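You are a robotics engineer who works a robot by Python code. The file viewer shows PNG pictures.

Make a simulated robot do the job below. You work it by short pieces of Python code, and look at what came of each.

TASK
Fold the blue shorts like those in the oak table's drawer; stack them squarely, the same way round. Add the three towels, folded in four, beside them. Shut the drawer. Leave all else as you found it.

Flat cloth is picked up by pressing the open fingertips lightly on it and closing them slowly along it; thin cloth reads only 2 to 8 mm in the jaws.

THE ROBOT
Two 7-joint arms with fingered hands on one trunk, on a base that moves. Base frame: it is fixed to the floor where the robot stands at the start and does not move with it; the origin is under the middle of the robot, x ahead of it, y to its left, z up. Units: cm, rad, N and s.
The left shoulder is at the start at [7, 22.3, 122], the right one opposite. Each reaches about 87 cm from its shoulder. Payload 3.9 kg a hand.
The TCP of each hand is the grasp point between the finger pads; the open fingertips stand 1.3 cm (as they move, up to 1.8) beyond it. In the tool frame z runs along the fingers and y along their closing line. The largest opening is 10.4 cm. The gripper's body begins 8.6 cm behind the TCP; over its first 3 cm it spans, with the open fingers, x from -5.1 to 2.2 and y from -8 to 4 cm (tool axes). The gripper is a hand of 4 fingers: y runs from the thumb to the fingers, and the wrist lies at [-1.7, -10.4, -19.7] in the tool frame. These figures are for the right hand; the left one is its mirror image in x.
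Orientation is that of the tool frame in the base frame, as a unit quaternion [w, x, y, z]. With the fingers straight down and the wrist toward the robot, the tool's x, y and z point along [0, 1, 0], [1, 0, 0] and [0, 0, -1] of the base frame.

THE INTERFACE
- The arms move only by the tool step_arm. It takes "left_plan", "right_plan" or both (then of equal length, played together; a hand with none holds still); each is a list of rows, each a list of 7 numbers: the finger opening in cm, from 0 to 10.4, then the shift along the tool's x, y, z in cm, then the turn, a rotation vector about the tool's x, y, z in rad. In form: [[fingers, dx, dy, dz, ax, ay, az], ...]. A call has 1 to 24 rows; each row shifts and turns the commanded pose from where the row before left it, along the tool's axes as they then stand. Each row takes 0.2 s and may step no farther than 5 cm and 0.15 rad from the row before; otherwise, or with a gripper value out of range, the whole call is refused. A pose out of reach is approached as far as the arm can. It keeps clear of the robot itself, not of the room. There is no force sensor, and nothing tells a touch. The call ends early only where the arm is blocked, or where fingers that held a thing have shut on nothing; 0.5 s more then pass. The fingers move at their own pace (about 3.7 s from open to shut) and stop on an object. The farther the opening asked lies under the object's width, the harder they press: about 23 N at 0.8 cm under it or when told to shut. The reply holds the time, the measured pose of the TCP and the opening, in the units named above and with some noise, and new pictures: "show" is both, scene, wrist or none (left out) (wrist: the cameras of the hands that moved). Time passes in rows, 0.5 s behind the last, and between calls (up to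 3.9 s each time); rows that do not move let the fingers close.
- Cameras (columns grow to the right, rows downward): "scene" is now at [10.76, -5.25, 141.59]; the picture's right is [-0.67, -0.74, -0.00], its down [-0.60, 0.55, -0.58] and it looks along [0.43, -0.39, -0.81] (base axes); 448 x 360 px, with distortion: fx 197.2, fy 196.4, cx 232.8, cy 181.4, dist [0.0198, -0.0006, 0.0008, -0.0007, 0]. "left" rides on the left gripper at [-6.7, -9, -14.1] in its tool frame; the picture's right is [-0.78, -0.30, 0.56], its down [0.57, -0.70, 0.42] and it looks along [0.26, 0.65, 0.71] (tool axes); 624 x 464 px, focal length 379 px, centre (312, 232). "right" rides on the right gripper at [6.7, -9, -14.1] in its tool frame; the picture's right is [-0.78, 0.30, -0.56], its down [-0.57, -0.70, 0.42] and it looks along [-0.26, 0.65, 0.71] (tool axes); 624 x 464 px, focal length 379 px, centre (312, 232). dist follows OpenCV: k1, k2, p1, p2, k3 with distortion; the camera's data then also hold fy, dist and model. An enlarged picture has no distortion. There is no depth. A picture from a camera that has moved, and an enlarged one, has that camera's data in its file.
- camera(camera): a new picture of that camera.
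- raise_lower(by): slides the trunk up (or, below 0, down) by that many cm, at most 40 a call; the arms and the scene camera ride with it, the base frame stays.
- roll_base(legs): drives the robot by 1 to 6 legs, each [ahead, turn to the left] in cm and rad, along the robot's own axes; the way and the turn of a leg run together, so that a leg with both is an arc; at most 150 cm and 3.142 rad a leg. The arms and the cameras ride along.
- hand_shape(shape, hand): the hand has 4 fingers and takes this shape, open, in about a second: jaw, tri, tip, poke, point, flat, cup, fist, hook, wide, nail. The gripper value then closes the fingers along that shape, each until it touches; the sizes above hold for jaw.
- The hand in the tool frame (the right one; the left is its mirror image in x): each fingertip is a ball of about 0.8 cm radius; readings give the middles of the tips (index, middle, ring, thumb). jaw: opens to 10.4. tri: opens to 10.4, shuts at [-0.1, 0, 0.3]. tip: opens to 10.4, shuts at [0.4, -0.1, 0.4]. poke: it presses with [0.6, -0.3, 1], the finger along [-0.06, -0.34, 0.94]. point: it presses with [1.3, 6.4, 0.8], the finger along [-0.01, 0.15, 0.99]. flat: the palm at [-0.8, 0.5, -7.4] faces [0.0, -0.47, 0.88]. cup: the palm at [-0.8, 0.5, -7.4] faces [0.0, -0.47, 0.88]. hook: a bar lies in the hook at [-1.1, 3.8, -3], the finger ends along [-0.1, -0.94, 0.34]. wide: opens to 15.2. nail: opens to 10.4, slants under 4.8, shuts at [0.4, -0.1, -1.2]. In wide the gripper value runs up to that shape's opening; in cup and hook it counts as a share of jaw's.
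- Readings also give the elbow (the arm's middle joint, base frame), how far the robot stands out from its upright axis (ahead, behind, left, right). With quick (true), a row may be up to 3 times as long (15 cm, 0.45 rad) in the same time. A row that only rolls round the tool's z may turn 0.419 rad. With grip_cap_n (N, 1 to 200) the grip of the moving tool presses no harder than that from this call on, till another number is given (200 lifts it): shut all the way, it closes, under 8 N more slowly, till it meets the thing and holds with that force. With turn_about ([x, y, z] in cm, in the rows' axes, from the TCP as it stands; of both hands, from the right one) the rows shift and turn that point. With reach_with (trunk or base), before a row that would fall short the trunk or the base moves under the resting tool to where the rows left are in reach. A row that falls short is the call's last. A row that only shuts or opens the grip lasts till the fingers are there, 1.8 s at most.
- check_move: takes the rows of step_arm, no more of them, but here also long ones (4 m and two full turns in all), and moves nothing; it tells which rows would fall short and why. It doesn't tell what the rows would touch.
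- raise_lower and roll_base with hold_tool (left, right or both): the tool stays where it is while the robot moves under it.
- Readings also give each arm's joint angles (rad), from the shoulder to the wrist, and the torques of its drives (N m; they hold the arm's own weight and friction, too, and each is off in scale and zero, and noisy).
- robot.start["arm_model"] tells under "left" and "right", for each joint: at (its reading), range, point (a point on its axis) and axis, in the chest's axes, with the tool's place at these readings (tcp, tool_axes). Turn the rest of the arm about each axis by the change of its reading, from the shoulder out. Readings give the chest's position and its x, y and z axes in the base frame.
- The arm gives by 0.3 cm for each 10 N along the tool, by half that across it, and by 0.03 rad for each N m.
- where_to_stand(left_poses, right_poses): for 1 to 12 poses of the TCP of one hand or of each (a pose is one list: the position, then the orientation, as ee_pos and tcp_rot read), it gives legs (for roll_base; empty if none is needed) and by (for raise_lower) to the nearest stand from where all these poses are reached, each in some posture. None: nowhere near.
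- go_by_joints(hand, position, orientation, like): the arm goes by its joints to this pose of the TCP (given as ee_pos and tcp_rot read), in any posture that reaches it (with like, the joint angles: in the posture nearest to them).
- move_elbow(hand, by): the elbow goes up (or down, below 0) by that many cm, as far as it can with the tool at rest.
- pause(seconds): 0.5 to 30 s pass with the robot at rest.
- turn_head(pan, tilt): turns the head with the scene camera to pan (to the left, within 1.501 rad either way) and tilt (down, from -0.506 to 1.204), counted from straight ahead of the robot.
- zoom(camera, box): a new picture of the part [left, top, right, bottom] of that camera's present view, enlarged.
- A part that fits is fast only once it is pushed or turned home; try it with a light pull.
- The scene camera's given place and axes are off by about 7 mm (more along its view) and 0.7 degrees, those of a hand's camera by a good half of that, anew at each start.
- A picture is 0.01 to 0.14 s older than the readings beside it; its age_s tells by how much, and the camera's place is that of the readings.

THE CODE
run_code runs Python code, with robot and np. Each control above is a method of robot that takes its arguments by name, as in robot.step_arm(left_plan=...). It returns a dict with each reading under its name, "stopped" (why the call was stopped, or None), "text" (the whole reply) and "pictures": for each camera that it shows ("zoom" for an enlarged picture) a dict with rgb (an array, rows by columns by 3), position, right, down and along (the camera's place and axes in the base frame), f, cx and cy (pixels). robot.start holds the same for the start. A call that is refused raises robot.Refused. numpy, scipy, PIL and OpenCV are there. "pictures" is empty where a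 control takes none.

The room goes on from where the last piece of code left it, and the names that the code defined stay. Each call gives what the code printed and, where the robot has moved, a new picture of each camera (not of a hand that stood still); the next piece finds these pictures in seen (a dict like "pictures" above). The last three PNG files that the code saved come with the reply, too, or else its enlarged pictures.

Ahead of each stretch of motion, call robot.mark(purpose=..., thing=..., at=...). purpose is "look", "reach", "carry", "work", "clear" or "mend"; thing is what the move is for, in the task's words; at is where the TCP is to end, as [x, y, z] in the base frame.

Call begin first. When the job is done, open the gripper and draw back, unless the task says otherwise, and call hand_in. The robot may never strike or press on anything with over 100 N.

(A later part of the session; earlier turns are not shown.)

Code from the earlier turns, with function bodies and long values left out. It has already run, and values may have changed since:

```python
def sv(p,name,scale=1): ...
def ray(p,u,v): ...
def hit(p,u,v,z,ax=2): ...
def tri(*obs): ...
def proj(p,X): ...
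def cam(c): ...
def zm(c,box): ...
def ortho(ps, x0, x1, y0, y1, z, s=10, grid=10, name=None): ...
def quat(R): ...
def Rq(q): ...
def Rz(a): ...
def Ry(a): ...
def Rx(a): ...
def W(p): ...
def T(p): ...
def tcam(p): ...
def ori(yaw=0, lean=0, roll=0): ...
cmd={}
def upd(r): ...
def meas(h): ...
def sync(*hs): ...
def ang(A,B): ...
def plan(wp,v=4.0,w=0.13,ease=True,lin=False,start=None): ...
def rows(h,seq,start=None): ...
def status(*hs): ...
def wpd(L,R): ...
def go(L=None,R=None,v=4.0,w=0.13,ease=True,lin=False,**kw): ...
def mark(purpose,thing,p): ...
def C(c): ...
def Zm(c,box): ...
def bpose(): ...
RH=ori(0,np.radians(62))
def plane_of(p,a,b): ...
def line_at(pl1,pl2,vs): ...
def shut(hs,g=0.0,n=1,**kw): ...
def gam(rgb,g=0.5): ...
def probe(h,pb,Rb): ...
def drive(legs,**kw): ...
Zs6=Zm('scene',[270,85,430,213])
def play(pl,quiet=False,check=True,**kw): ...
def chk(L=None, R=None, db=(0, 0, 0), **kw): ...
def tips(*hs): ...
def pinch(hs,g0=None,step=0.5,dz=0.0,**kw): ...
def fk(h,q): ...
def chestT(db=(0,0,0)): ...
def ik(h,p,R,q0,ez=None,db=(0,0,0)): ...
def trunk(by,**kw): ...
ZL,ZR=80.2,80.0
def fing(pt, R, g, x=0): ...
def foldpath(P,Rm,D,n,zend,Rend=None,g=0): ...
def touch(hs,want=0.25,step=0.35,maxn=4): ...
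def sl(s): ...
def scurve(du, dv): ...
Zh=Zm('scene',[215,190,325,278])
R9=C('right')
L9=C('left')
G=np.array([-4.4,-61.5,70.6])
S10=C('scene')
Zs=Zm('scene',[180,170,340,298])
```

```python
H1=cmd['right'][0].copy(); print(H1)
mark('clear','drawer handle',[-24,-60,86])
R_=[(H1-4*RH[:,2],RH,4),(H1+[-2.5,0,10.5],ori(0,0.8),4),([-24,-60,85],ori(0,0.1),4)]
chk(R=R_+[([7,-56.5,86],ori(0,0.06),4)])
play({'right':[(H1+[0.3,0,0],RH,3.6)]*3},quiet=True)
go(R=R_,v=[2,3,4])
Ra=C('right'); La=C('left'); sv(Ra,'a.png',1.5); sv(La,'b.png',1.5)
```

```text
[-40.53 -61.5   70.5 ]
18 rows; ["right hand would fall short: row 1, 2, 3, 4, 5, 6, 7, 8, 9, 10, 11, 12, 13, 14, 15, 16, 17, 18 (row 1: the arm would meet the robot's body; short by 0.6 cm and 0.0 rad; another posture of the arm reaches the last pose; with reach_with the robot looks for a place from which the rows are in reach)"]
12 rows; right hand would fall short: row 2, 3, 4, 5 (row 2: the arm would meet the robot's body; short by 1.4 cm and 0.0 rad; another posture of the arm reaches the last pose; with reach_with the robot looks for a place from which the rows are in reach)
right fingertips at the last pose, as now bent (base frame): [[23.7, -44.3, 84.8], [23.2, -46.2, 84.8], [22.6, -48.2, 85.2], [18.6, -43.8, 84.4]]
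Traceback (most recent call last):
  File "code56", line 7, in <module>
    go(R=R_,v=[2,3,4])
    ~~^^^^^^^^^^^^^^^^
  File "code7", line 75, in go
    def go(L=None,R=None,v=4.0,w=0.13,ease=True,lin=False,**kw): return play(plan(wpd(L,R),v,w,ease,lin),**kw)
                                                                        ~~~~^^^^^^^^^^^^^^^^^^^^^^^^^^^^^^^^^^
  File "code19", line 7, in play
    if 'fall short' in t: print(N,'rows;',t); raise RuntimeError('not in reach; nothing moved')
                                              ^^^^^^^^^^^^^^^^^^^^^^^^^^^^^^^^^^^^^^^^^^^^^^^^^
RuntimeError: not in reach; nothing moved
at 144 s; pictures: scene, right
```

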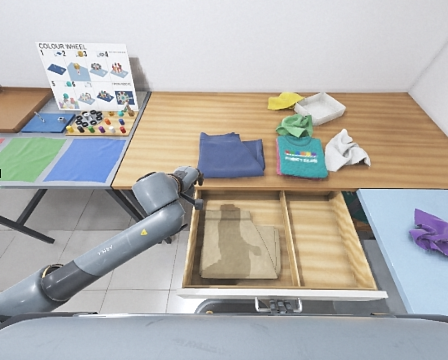

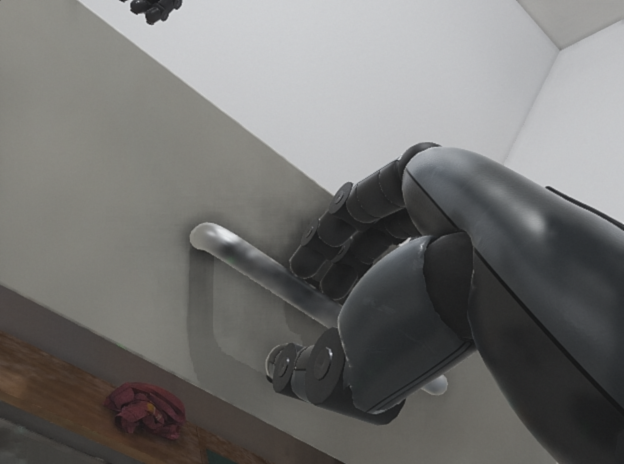

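```python
for yw in (0.15,0.25,0.35):
    R_=[(H1+[-3.0,-0.7,1.2],ori(yw,1.02),4),(H1+[-2.5,-2,10.5],ori(yw,0.7),4),([-24,-61,85],ori(0.1,0.1),4)]
    pl=plan(wpd(None,R_),[1.5,3,4]); t=robot.check_move(right_plan=rows('right',pl['right'][:24]))['text']; print(yw,t[:200])
    if 'fall short' not in t: play(pl); break
Ra=C('right'); La=C('left'); sv(Ra,'a.png',1.5); sv(La,'b.png',1.5)
```

```text
0.15 right hand would fall short: row 2, 3, 4, 5, 6, 7 (row 2: the arm would meet the robot's body; short by 0.7 cm and 0.035 rad; another posture of the arm reaches the last pose; with reach_with the robo
0.25 right hand would fall short: row 2, 3, 4, 5, 6, 7 (row 2: the arm would meet the robot's body; short by 0.8 cm and 0.052 rad; another posture of the arm reaches the last pose; with reach_with the robo
0.35 right hand would fall short: row 2, 3, 4, 5, 6, 7, 8 (row 2: the arm would meet the robot's body; short by 0.9 cm and 0.07 rad; another posture of the arm reaches the last pose; with reach_with the ro
at 144 s; pictures: scene, a.png, b.png
```

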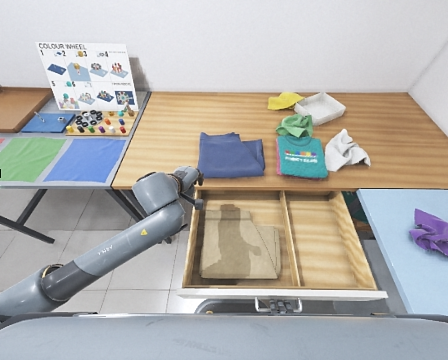

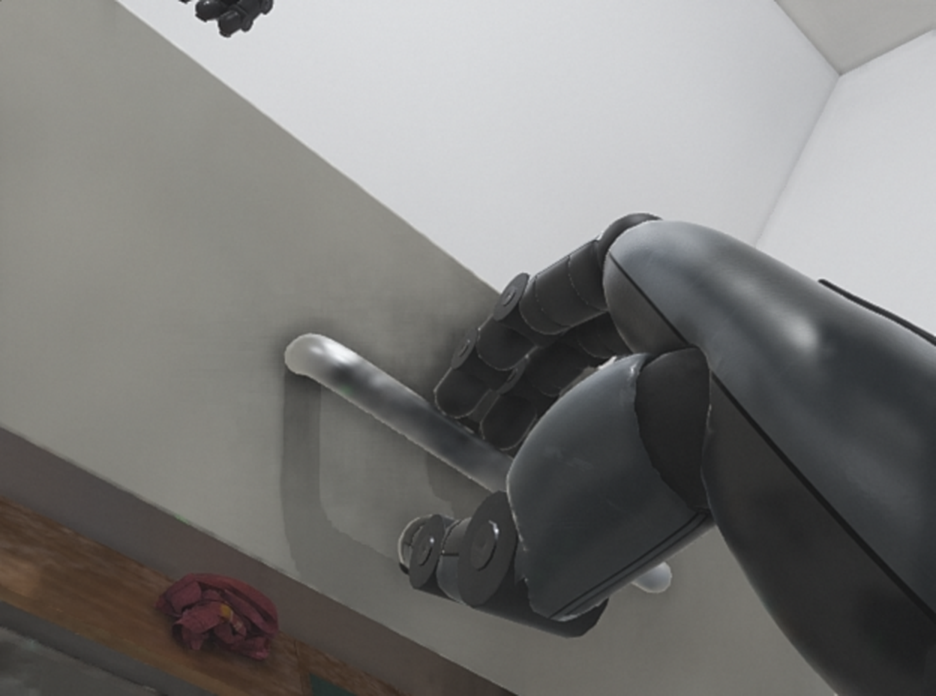

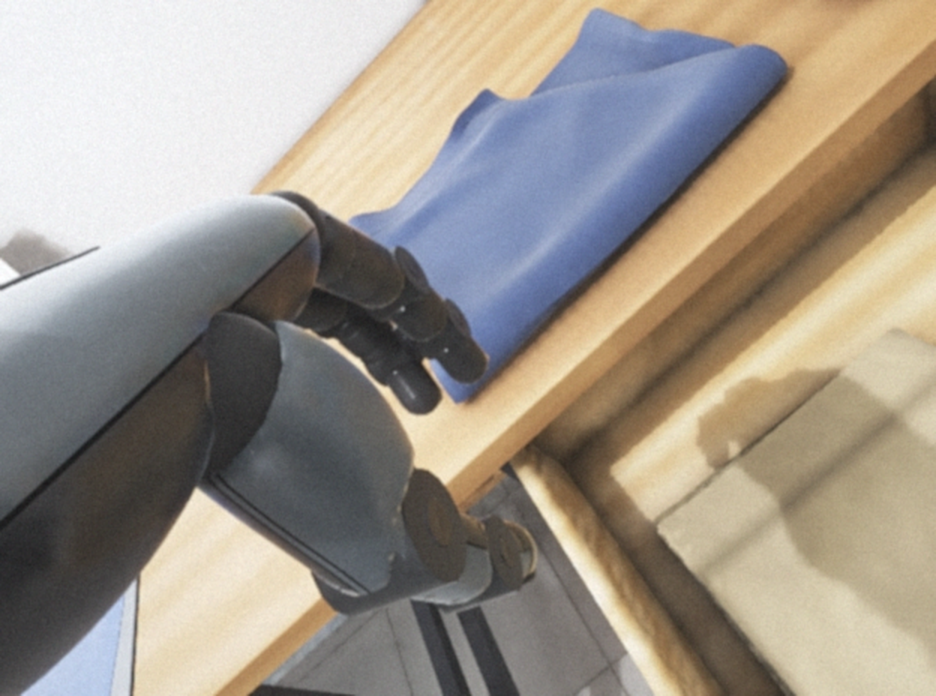

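```python
ok=None
for yw,ln,dv in ((0,0.85,-2),(-0.15,0.9,-2),(0,0.75,-2.5),(-0.15,0.75,-2.5),(0.15,0.8,-2.5)):
    R_=[(H1+[-2.6,dv,1.5],ori(yw,ln),4),(H1+[-2.2,dv-2,10.5],ori(yw,0.55),4),([-24,-62,85],ori(0.0,0.1),4)]
    pl=plan(wpd(None,R_),[1.2,3,4]); t=robot.check_move(right_plan=rows('right',pl['right'][:24]))['text']; print(yw,ln,dv,t[:140])
    if 'fall short' not in t and ok is None: ok=pl
print(ok is not None)
```

```text
0 0.85 -2 right hand would fall short: row 3, 4, 5, 6, 7, 8 (row 3: the arm would meet the robot's body; short by 0.6 cm and 0.035 rad; another postur
-0.15 0.9 -2 right hand would fall short: row 3, 4 (row 3: the arm would meet the robot's body; short by 1.0 cm and 0.052 rad; another posture of the arm
0 0.75 -2.5 right hand would fall short: row 3, 4, 5, 6, 7, 8 (row 3: the arm would meet the robot's body; short by 0.5 cm and 0.035 rad; another postur
-0.15 0.75 -2.5 right hand would fall short: row 4 (row 4: the arm would meet the robot's body; short by 0.8 cm and 0.087 rad; another posture of the arm re
0.15 0.8 -2.5 right hand would fall short: row 3, 4, 5, 6, 7, 8, 9 (row 3: the arm would meet the robot's body; short by 1.0 cm and 0.07 rad; another post
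False
at 144 s; pictures: scene
```

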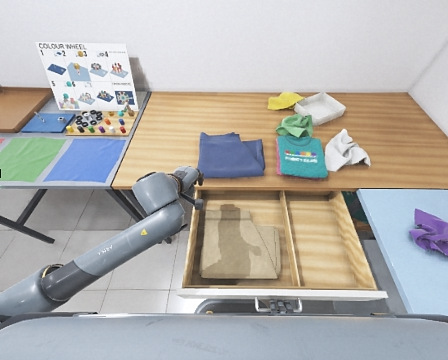

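```python
drive([[-6,0]]); p=cmd['right'][0]; print(p)
for R_ in ([(p+[2.5,-0.5,3.5],ori(0,1.0),4),(p+[6,-1,11],ori(0,0.75),4),([-24,-61,85],ori(0.0,0.1),4)],[(p+[2.5,-1.5,3.5],ori(-0.1,1.08),4),(p+[6,-3,11],ori(-0.1,1.0),4),([-24,-61,85],ori(0.0,0.1),4)]):
    pl=plan(wpd(None,R_),[2,3,4]); t=robot.check_move(right_plan=rows('right',pl['right'][:24]))['text']; print(t[:200])
    if 'fall short' not in t: play(pl); break
Ra=C('right'); sv(Ra,'a.png',1.5)
```

```text
base [-61.87 -48.19   0.  ] stopped None []
[-46.39 -61.48  70.51]
every row is in reach
right fingertips at the last pose, as now bent (base frame): [[23.7, -45.3, 84.8], [23.2, -47.2, 84.9], [22.6, -49.3, 85.2], [18.5, -44.8, 84.3]]
right at [-23.75 -61.03  84.9 ] err [ 0.25 -0.03 -0.1 ] aerr 0.007 gap 4.02 q [-0.31  0.61 -0.8   2.24 -0.42 -1.12  1.  ] tq [ 2.66  1.28  2.69  8.09 -1.39  0.68  0.05]
at 148 s; pictures: scene, right, left, a.png
```

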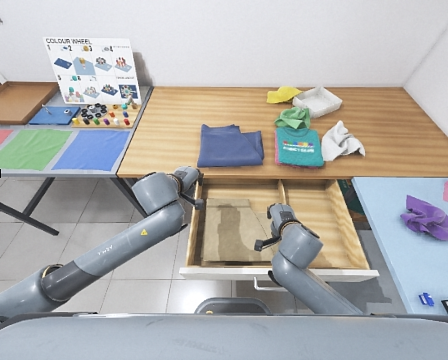

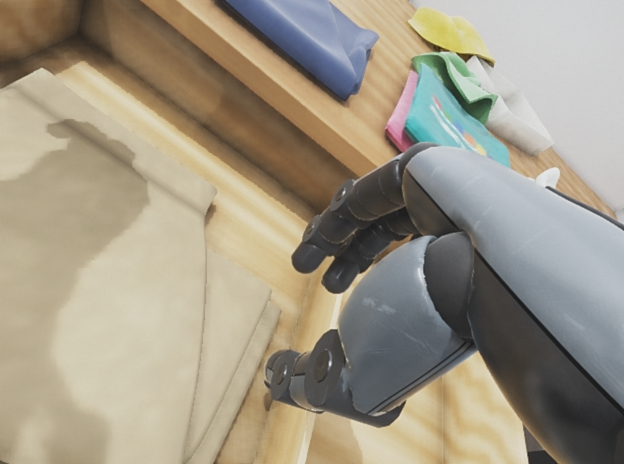

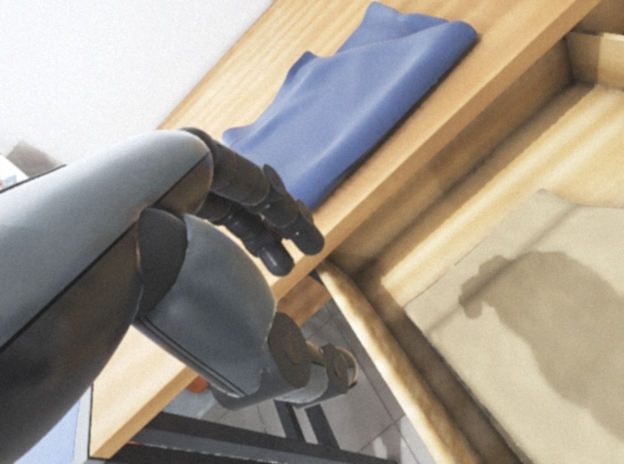

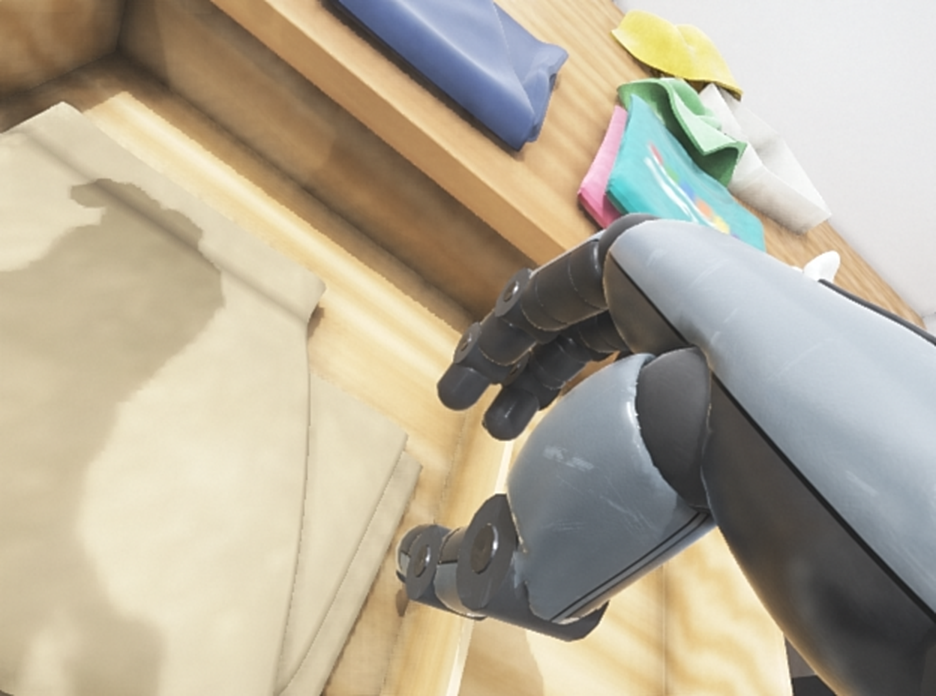

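```python
Lb=C('left'); S11=C('scene')
zs10=lambda u,v:(Zs,u/2,v/2)
print('waist R',tri((Ra,325/1.5,284/1.5),(Lb,542,189),(La,893/1.5,328/1.5)),tri((Ra,325/1.5,284/1.5),zs10(391,232)))
print('waist L',tri((Ra,63/1.5,102/1.5),(Lb,404,308),(La,657/1.5,523/1.5)),tri((Ra,63/1.5,102/1.5),zs10(142,229)))
print('floor corner R',tri((Ra,120/1.5,52/1.5),(La,563/1.5,466/1.5)))
print('fold ends',tri((Ra,518/1.5,150/1.5),(Lb,478,35)), hit(La,459/1.5,402/1.5,80.8))
Zd=Zm('scene',[180,110,330,280]); ortho([S11,Zd],-5,40,-75,-20,81.0,s=14,grid=5,name='a.png');
ortho([Lb],-5,40,-75,-20,81.0,s=14,grid=5,name='b.png');
RG=ori(0.03,0.08)
PL=np.array([6.7,-36.2,ZL+1.3]); PR=np.array([7.6,-56.3,ZR+1.3])
def slidepath(P,v1,uend=-26.0,zend=73.6):
    dv=v1-P[1]; du=P[0]-7
    return [(P+[-2.5,0,2.6],ori(0,0.3),0),([-8+du*.6,P[1]+dv*.6,83],ori(0,0.45),0),([-18+du*.2,v1,78.5],ori(0,0.35),0),([uend,v1,zend],ori(0,0.15),0)]
chk(L=[(PL+[-2,0,6],RG,4.2),(PL,RG,4.2)]+slidepath(PL,-39.9),R=[(PR+[-3,0,5],RG,4.2),(PR,RG,4.2)]+slidepath(PR,-60))
```

```text
waist R (array([ -3.54, -54.98,  67.86]), [0.82, 0.46, 0.37]) (array([ -2.85, -54.99,  66.4 ]), [0.52, 0.52])
waist L (array([ -3.22, -35.59,  67.55]), [1.24, 0.64, 0.61]) (array([ -3.4 , -35.19,  67.04]), [0.7, 0.7])
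floor corner R (array([  7.12, -32.04,  64.58]), [0.77, 0.77])
fold ends (array([  5.75, -60.07,  81.01]), [0.69, 0.69]) [  5.5  -32.36  80.8 ]
22 rows; ['every row is in reach']
at 148 s; pictures: scene, a.png, b.png
```

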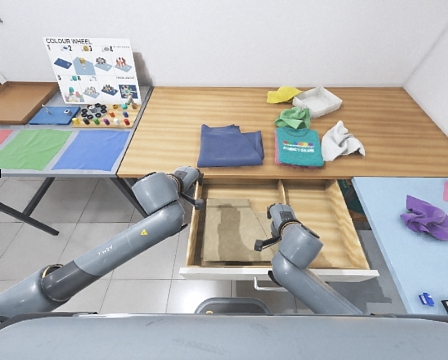

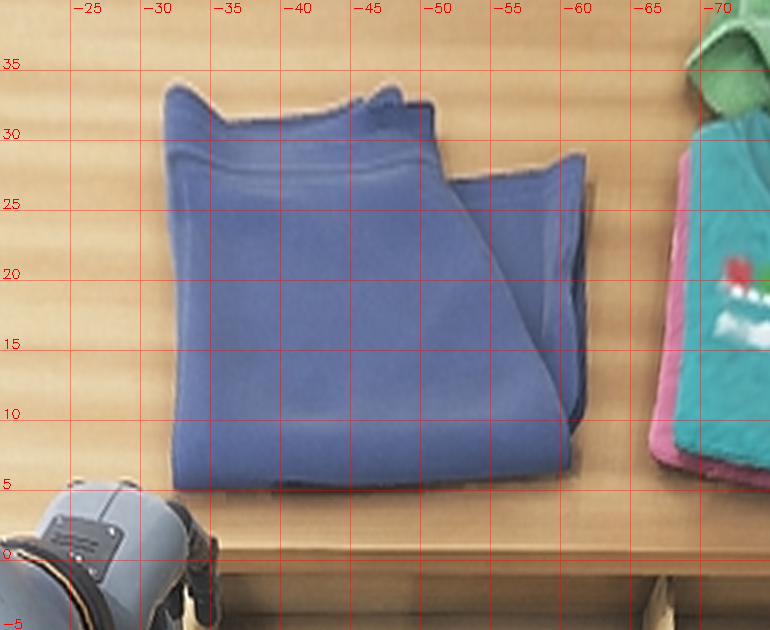

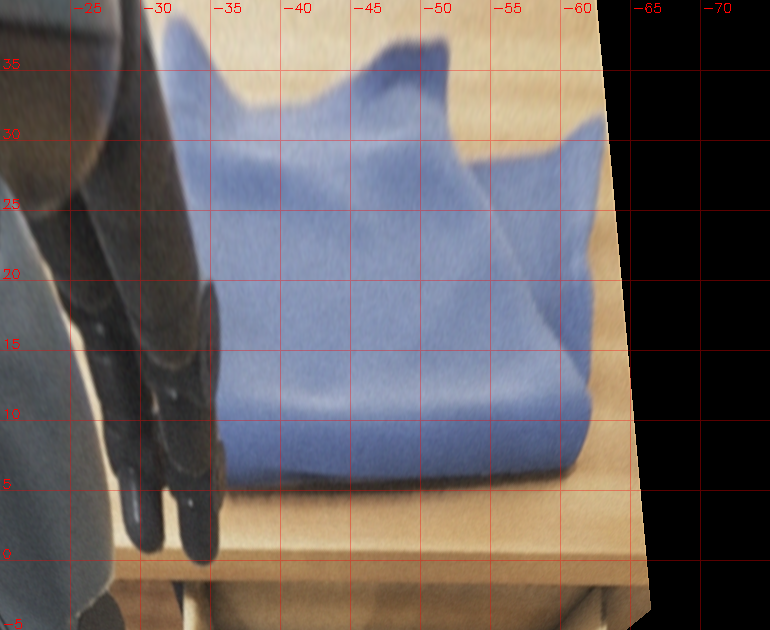

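```python
RG=ori(0.05,0.09)
PL=np.array([6.2,-36.0,81.5]); PR=np.array([7.2,-56.3,81.25])
mark('reach','blue shorts',PR)
go(L=[(PL+[-1.5,0,6],RG,4.2),(PL,RG,4.2)],R=[(PR+[-2.5,0,5.5],RG,4.2),(PR,RG,4.2)],v=[4,1.4])
touch(['left','right'])
Zr=Zm('right',[150,150,480,440]); sv(Zr,'a.png',1.2)
Zl=Zm('left',[150,150,480,440]); sv(Zl,'b.png',1.2)
```

```text
left at [  6.39 -36.01  81.82] err [ 0.19 -0.01  0.32] aerr 0.009 gap 4.29 q [ 0.57  0.36 -0.79  1.2   0.06 -0.89  0.99] tq [12.19  1.22  3.29  5.07 -0.22  0.16  0.05]
right at [  7.43 -56.23  81.51] err [0.23 0.07 0.26] aerr 0.007 gap 4.27 q [ 0.6   0.23 -0.71  1.08  0.05 -0.84  0.83] tq [12.88 -0.04  2.99  4.8  -0.33  0.3   0.08]
left at [  6.39 -36.01  81.82] err [ 0.19 -0.01  0.32] aerr 0.009 gap 4.29 q [ 0.57  0.36 -0.79  1.2   0.06 -0.89  0.99] tq [12.19  1.22  3.29  5.07 -0.22  0.16  0.05]
right at [  7.43 -56.23  81.51] err [0.23 0.07 0.26] aerr 0.007 gap 4.27 q [ 0.6   0.23 -0.71  1.08  0.05 -0.84  0.83] tq [12.88 -0.04  2.99  4.8  -0.33  0.3   0.08]
left tips z [81.72 81.8  82.13 81.2 ] tool [[-0.88, 2.87, 0.39], [1.1, 2.87, 0.3], [3.22, 2.9, -0.03], [0.03, -3.0, 0.33]]
right tips z [81.42 81.46 81.72 80.84] tool [[0.94, 2.83, 0.35], [-1.05, 2.8, 0.32], [-3.18, 2.96, 0.08], [0.0, -3.0, 0.39]]
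at 151 s; pictures: scene, right, left, a.png, b.png
```

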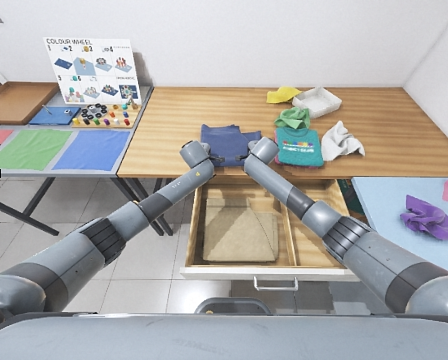

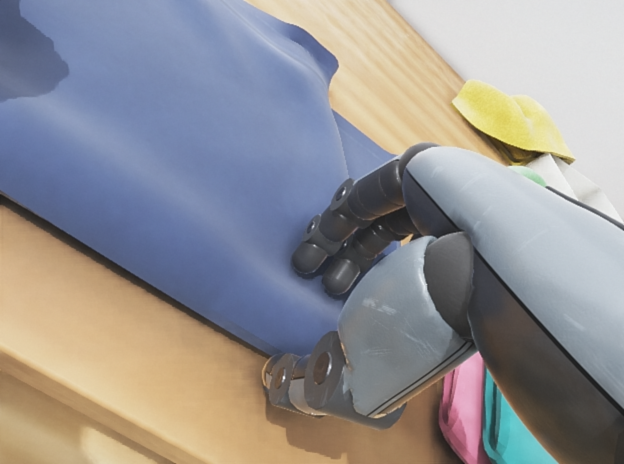

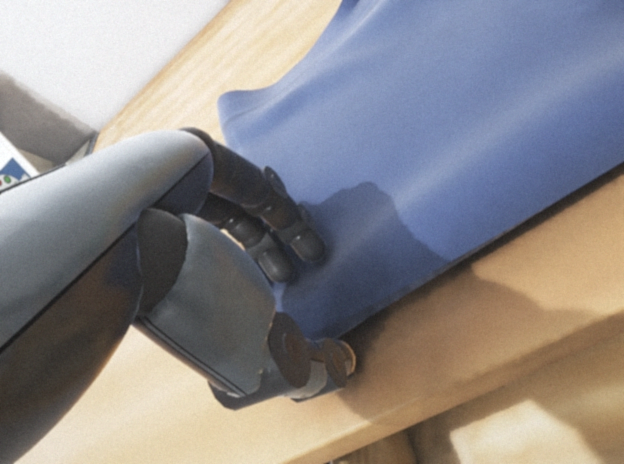

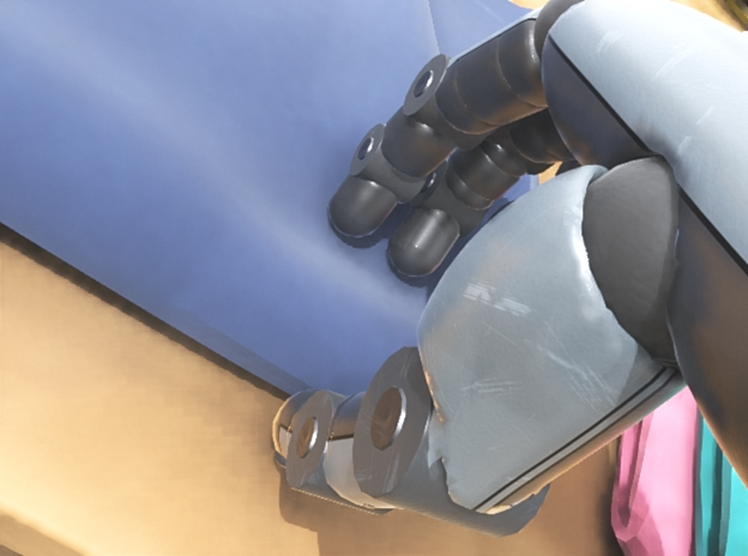

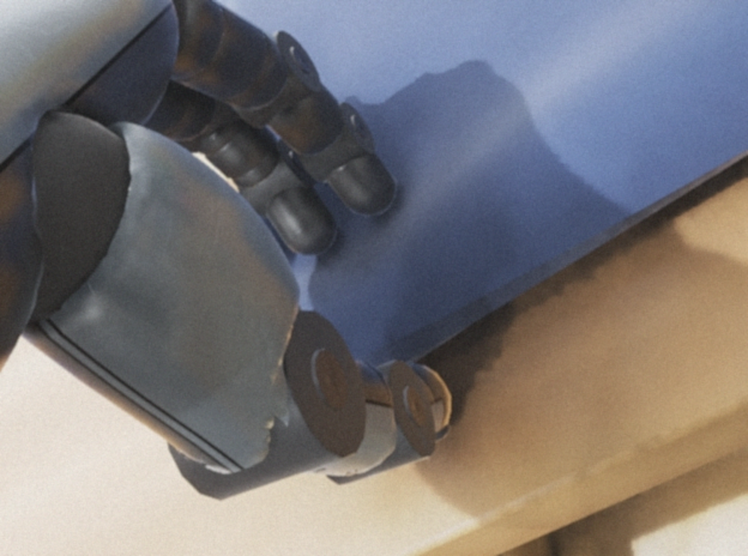

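```python
mark('carry','blue shorts',[-25.5,-60,71])
pinch(['left','right'])
go(L=[(PL+[-2.5,-0.4,2.8],ori(0.03,0.25),0)],R=[(PR+[-2.6,-0.4,2.9],ori(0.03,0.25),0)],v=1.0,w=0.07)
Zr=Zm('right',[100,100,500,464]); sv(Zr,'a.png',1.2)
Zl=Zm('left',[150,100,550,464]); sv(Zl,'b.png',1.2)
Zs=Zm('scene',[170,105,300,209]); sv(Zs,'c.png',2)
```

```text
left at [  6.51 -36.16  81.97] err [ 0.31 -0.16  0.47] aerr 0.011 gap 1.32 q [ 0.58  0.36 -0.79  1.2   0.07 -0.89  0.99] tq [10.15  2.03  2.35  3.83  0.08 -0.57 -0.1 ]
right at [  7.56 -56.08  81.71] err [0.36 0.22 0.46] aerr 0.009 gap 1.57 q [ 0.61  0.23 -0.71  1.08  0.05 -0.84  0.83] tq [11.26  0.91  2.9   3.53 -0.03 -0.52 -0.06]
left at [  3.91 -36.44  84.15] err [ 0.21 -0.04 -0.15] aerr 0.006 gap 0.89 q [ 0.43  0.43 -0.8   1.42 -0.17 -0.88  1.12] tq [14.6   2.42  5.94  6.14 -1.33 -0.02 -0.06]
right at [  4.82 -56.63  83.93] err [ 0.22  0.07 -0.22] aerr 0.004 gap 1.16 q [ 0.42  0.29 -0.7   1.34 -0.2  -0.84  0.96] tq [15.18  0.47  5.36  6.18 -1.3   0.21 -0.08]
at 155 s; pictures: scene, right, left, a.png, b.png, c.png
```

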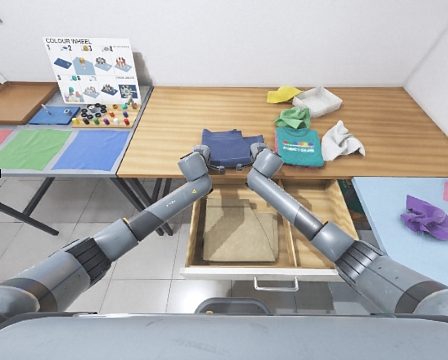

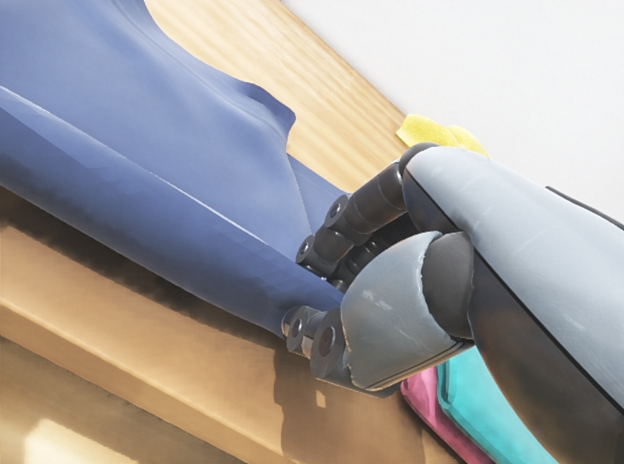

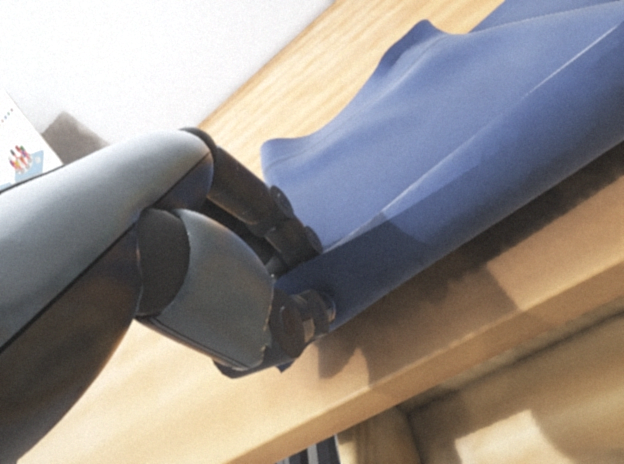

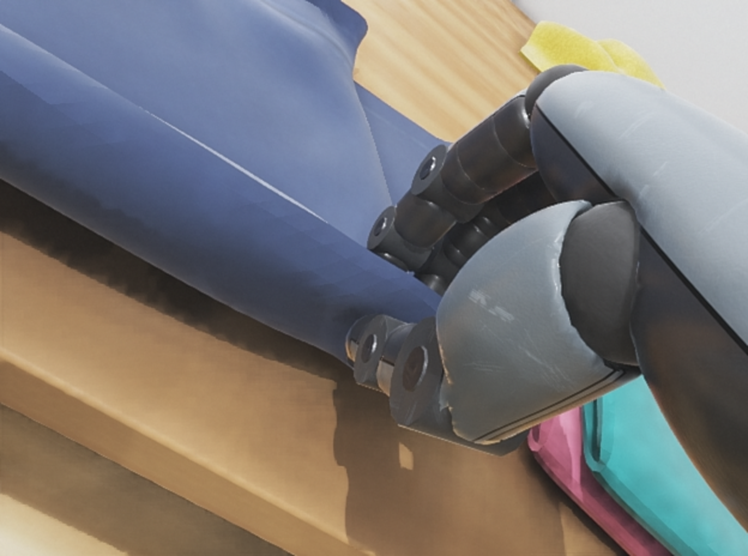

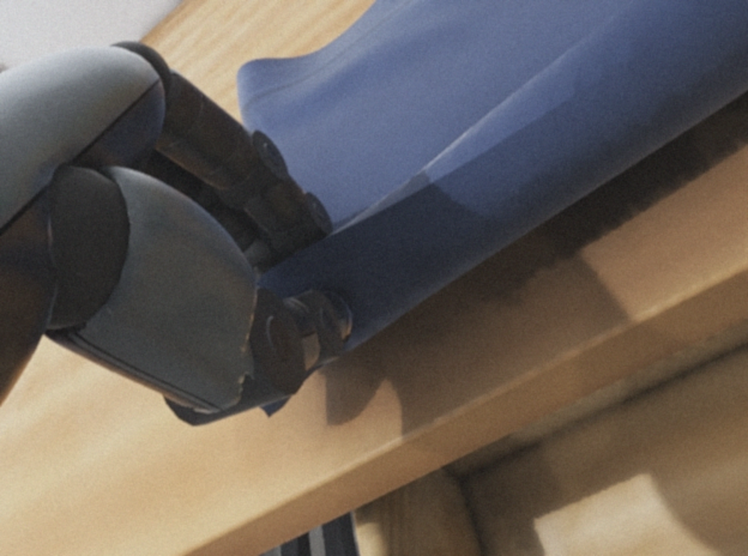

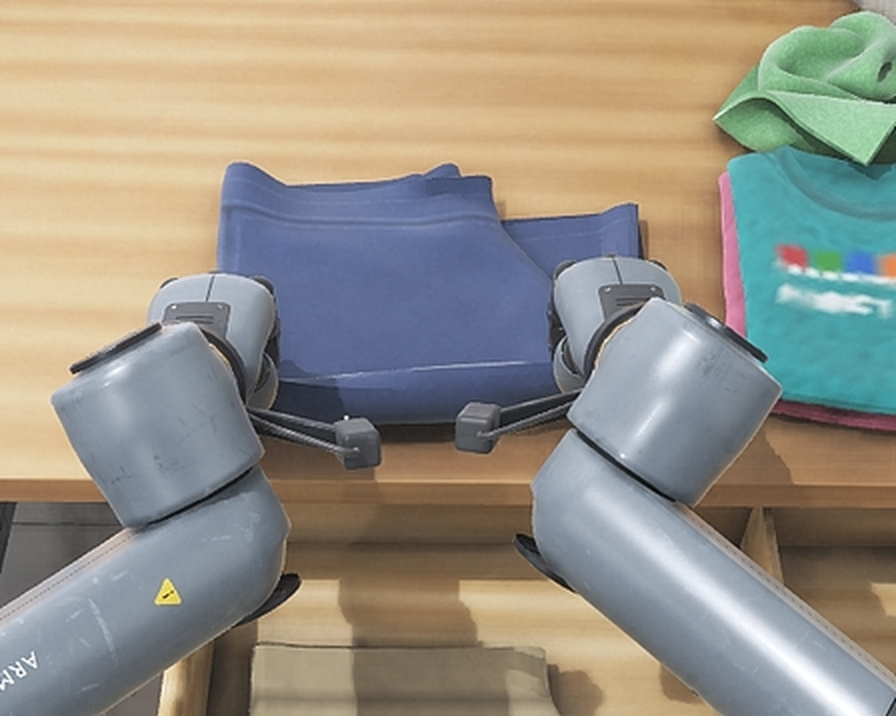

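```python
vL,vR=-39.7,-60.0
L_=[([-7,-38.8,83.4],ori(0,0.3),0),([-17,vL,80],ori(0,0.2),0),([-25.5,vL,74.5],ori(0,0),0)]
R_=[([-6.5,-59.1,83.2],ori(0,0.3),0),([-16.8,vR,79.8],ori(0,0.2),0),([-25.5,vR,74.3],ori(0,0),0)]
chk(L=L_+[([-27.3,vL,70.8],ori(0,-0.15),0)],R=R_+[([-27.3,vR,70.6],ori(0,-0.15),0)])
go(L=L_,R=R_,v=1.6)
S12=C('scene'); Zs=Zm('scene',[170,150,330,278]); sv(Zs,'c.png',2)
```

```text
11 rows; ['every row is in reach']
left at [-25.29 -39.75  74.41] err [ 0.21 -0.05 -0.09] aerr 0.006 gap 0.65 q [-0.15  0.55 -1.    1.89 -0.46 -1.05  1.23] tq [ 3.56  1.11  2.93  7.25 -1.37 -0.59 -0.15]
right at [-25.27 -59.93  74.21] err [ 0.23  0.07 -0.09] aerr 0.003 gap 0.7 q [-0.31  0.5  -0.83  1.92 -0.46 -0.94  1.07] tq [ 2.8   1.21  3.38  7.07 -1.4  -0.31 -0.09]
at 160 s; pictures: scene, right, left, c.png
```

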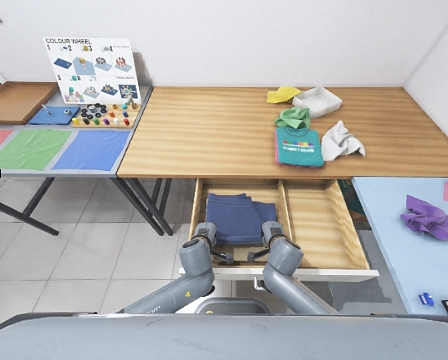

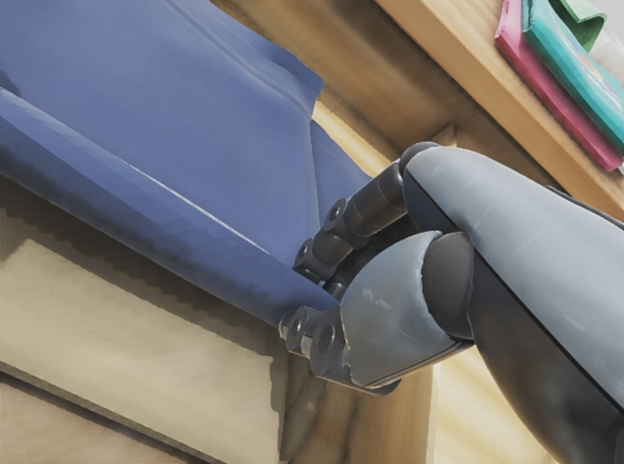

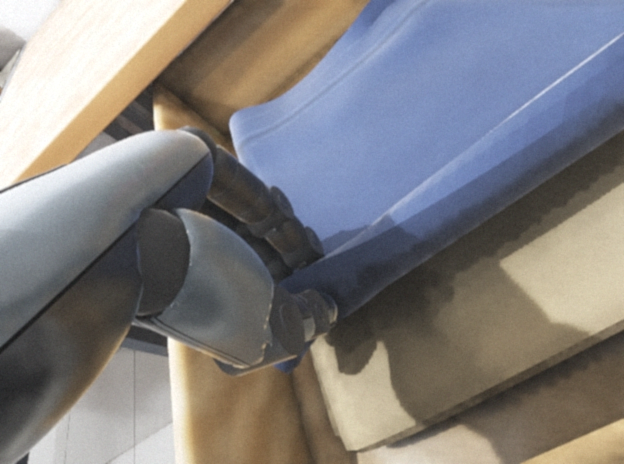

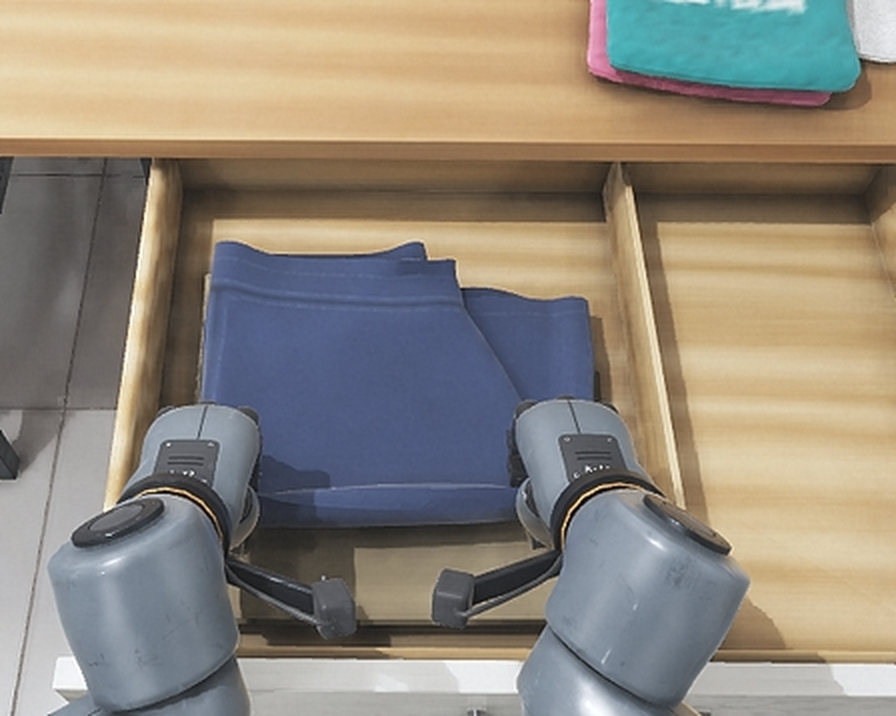

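```python
a=ortho([S12,Zs],-38,8,-75,-28,69,s=15,grid=5,name='a.png')
b=ortho([S11,Zd],-38,8,-75,-28,67.7,s=15,grid=5,name='b.png')
```

```text
at 160 s; pictures: a.png, b.png
```

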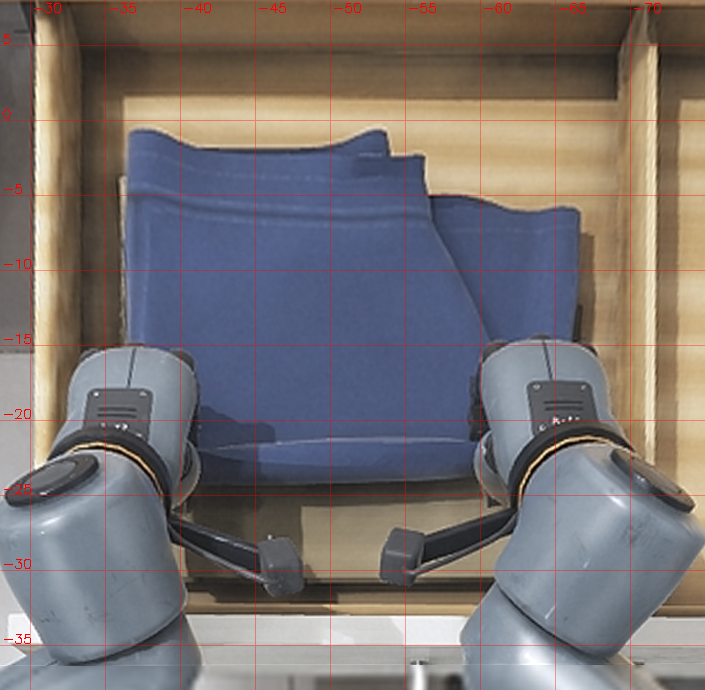

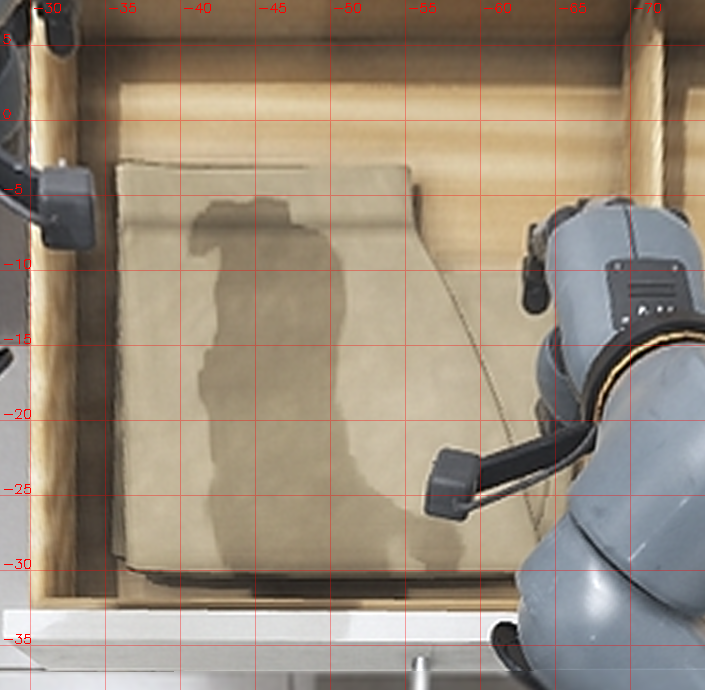

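```python
Re=ori(0,-0.2); vL,vR=-39.3,-59.6
go(L=[([-28,vL,73.3],ori(0,-0.12),0),([-27.7,vL,70.7],Re,0)],R=[([-28,vR,73.1],ori(0,-0.12),0),([-27.7,vR,70.4],Re,0)],v=1.0,w=0.07)
S12=C('scene'); Zs=Zm('scene',[170,150,330,278]); a=ortho([S12,Zs],-38,8,-75,-28,69,s=15,grid=5,name='a.png')
```

```text
left at [-27.57 -39.41  71.35] err [ 0.13 -0.11  0.65] aerr 0.009 gap 0.59 q [-0.11  0.54 -1.    1.85 -0.22 -1.11  1.14] tq [ 1.61  2.89  1.75  2.66 -0.38 -0.33 -0.04]
right at [-27.55 -59.44  71.1 ] err [0.15 0.16 0.7 ] aerr 0.009 gap 0.57 q [-0.24  0.48 -0.85  1.86 -0.25 -1.06  0.98] tq [-0.07  2.91  1.88  1.53 -0.09 -0.43 -0.1 ]
at 162 s; pictures: scene, right, left, a.png
```

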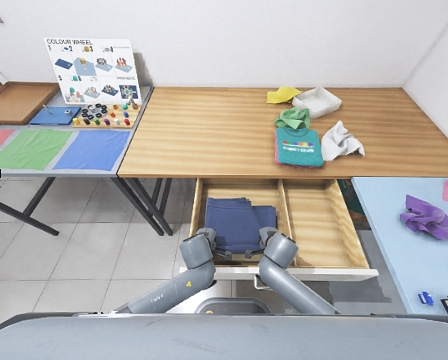

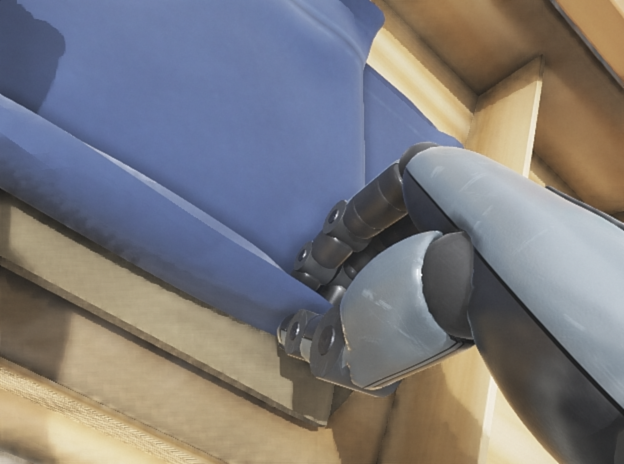

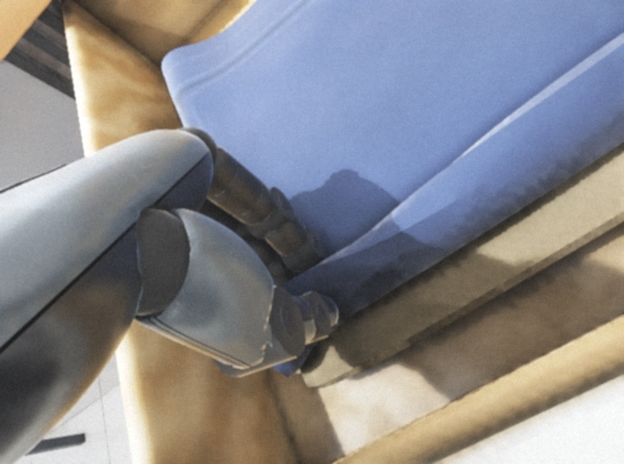

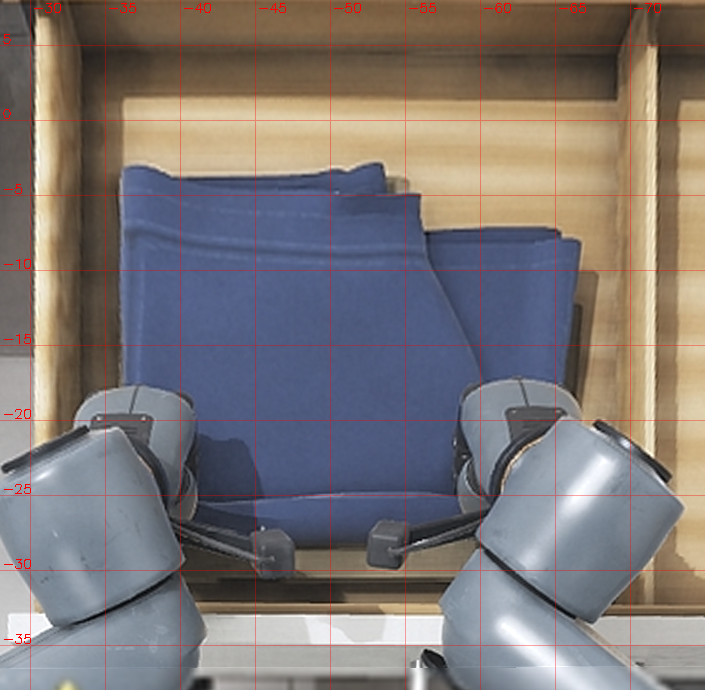

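```python
mark('clear','blue shorts',[-18,-72,88])
pl_=np.array([-27.6,vL,71.9]); pr_=np.array([-27.6,vR,71.6])
go(L=[(pl_,Re,0)],R=[(pr_,Re,0)],quiet=True)
shut(['left','right'],2.4,quiet=True)
go(L=[(pl_+[0.3,0,4],ori(0,-0.15),2.4),([-24,-36,82],ori(0,0),3),([-15,-24,90],ori(-0.1,0.1),4)],R=[(pr_+[0.3,0,4],ori(0,-0.15),2.4),([-24,-63,82],ori(0,0),3),([-17,-74,88],ori(0.1,0.1),4)],v=[1.5,3,4])
S12=C('scene'); Zs=Zm('scene',[180,165,320,277]); sv(Zs,'c.png',2); a=ortho([S12,Zs],-38,8,-75,-28,70,s=15,grid=5,name='a.png')
```

```text
left at [-14.74 -23.94  89.98] err [ 0.26  0.06 -0.02] aerr 0.006 gap 4.08 q [-0.12  1.05 -0.54  2.25  0.18 -0.93  0.93] tq [ 6.92  5.6   6.02  6.35 -1.34  0.45  0.07]
right at [-16.74 -74.03  87.9 ] err [ 0.26 -0.03 -0.1 ] aerr 0.005 gap 3.89 q [-0.29  0.91 -0.41  2.24  0.16 -0.9   0.76] tq [ 5.47  4.86  6.07  6.26 -1.24  0.65  0.1 ]
at 167 s; pictures: scene, right, left, c.png, a.png
```

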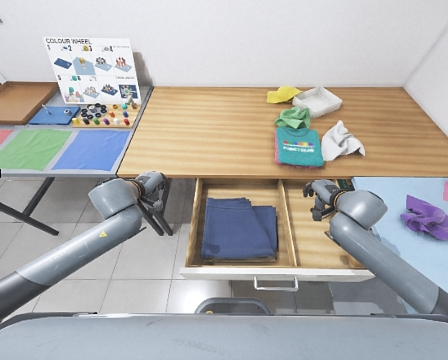

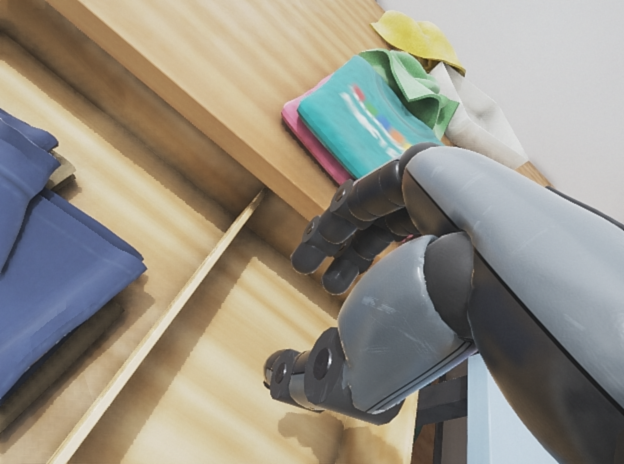

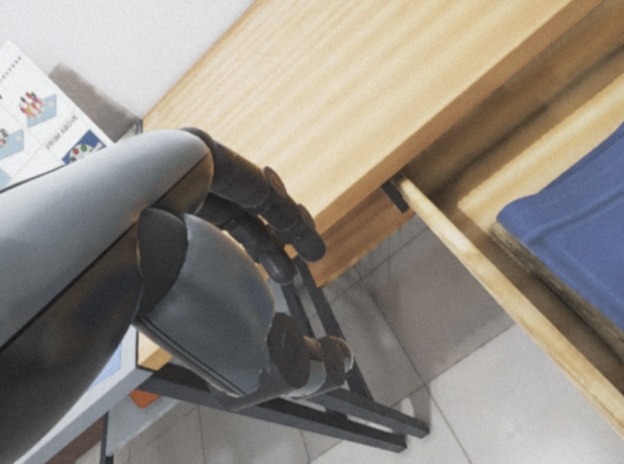

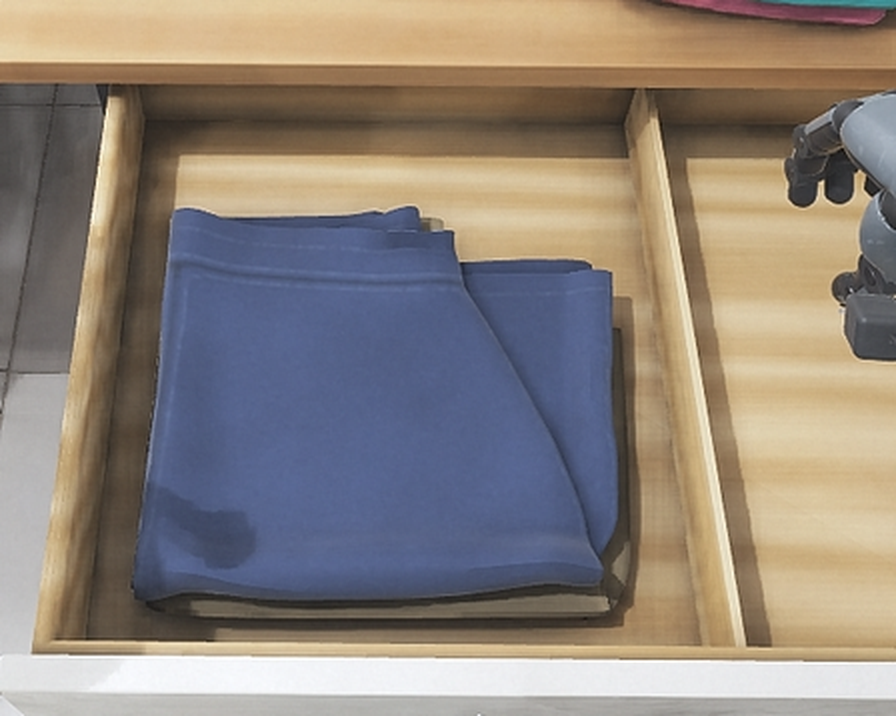

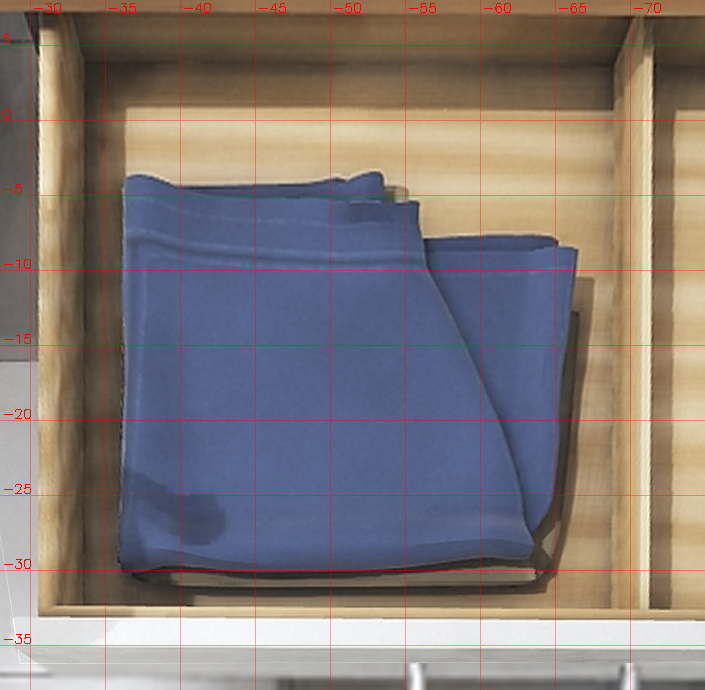

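```python
def zat(P,w=40,S=None):
    S=S or C('scene'); u,v=proj(S,P); h=w*0.8
    u=min(max(u,w),448-w); v=min(max(v,h),360-h)
    return Zm('scene',[u-w,v-h,u+w,v+h])
Zw=zat([20,-98,82],37); sv(Zw,'a.png',2); Zg=zat([48,-80,82],37); sv(Zg,'b.png',2)
sv(Zs6,'c.png',2.4)
```

```text
at 167 s; pictures: a.png, b.png, c.png
```

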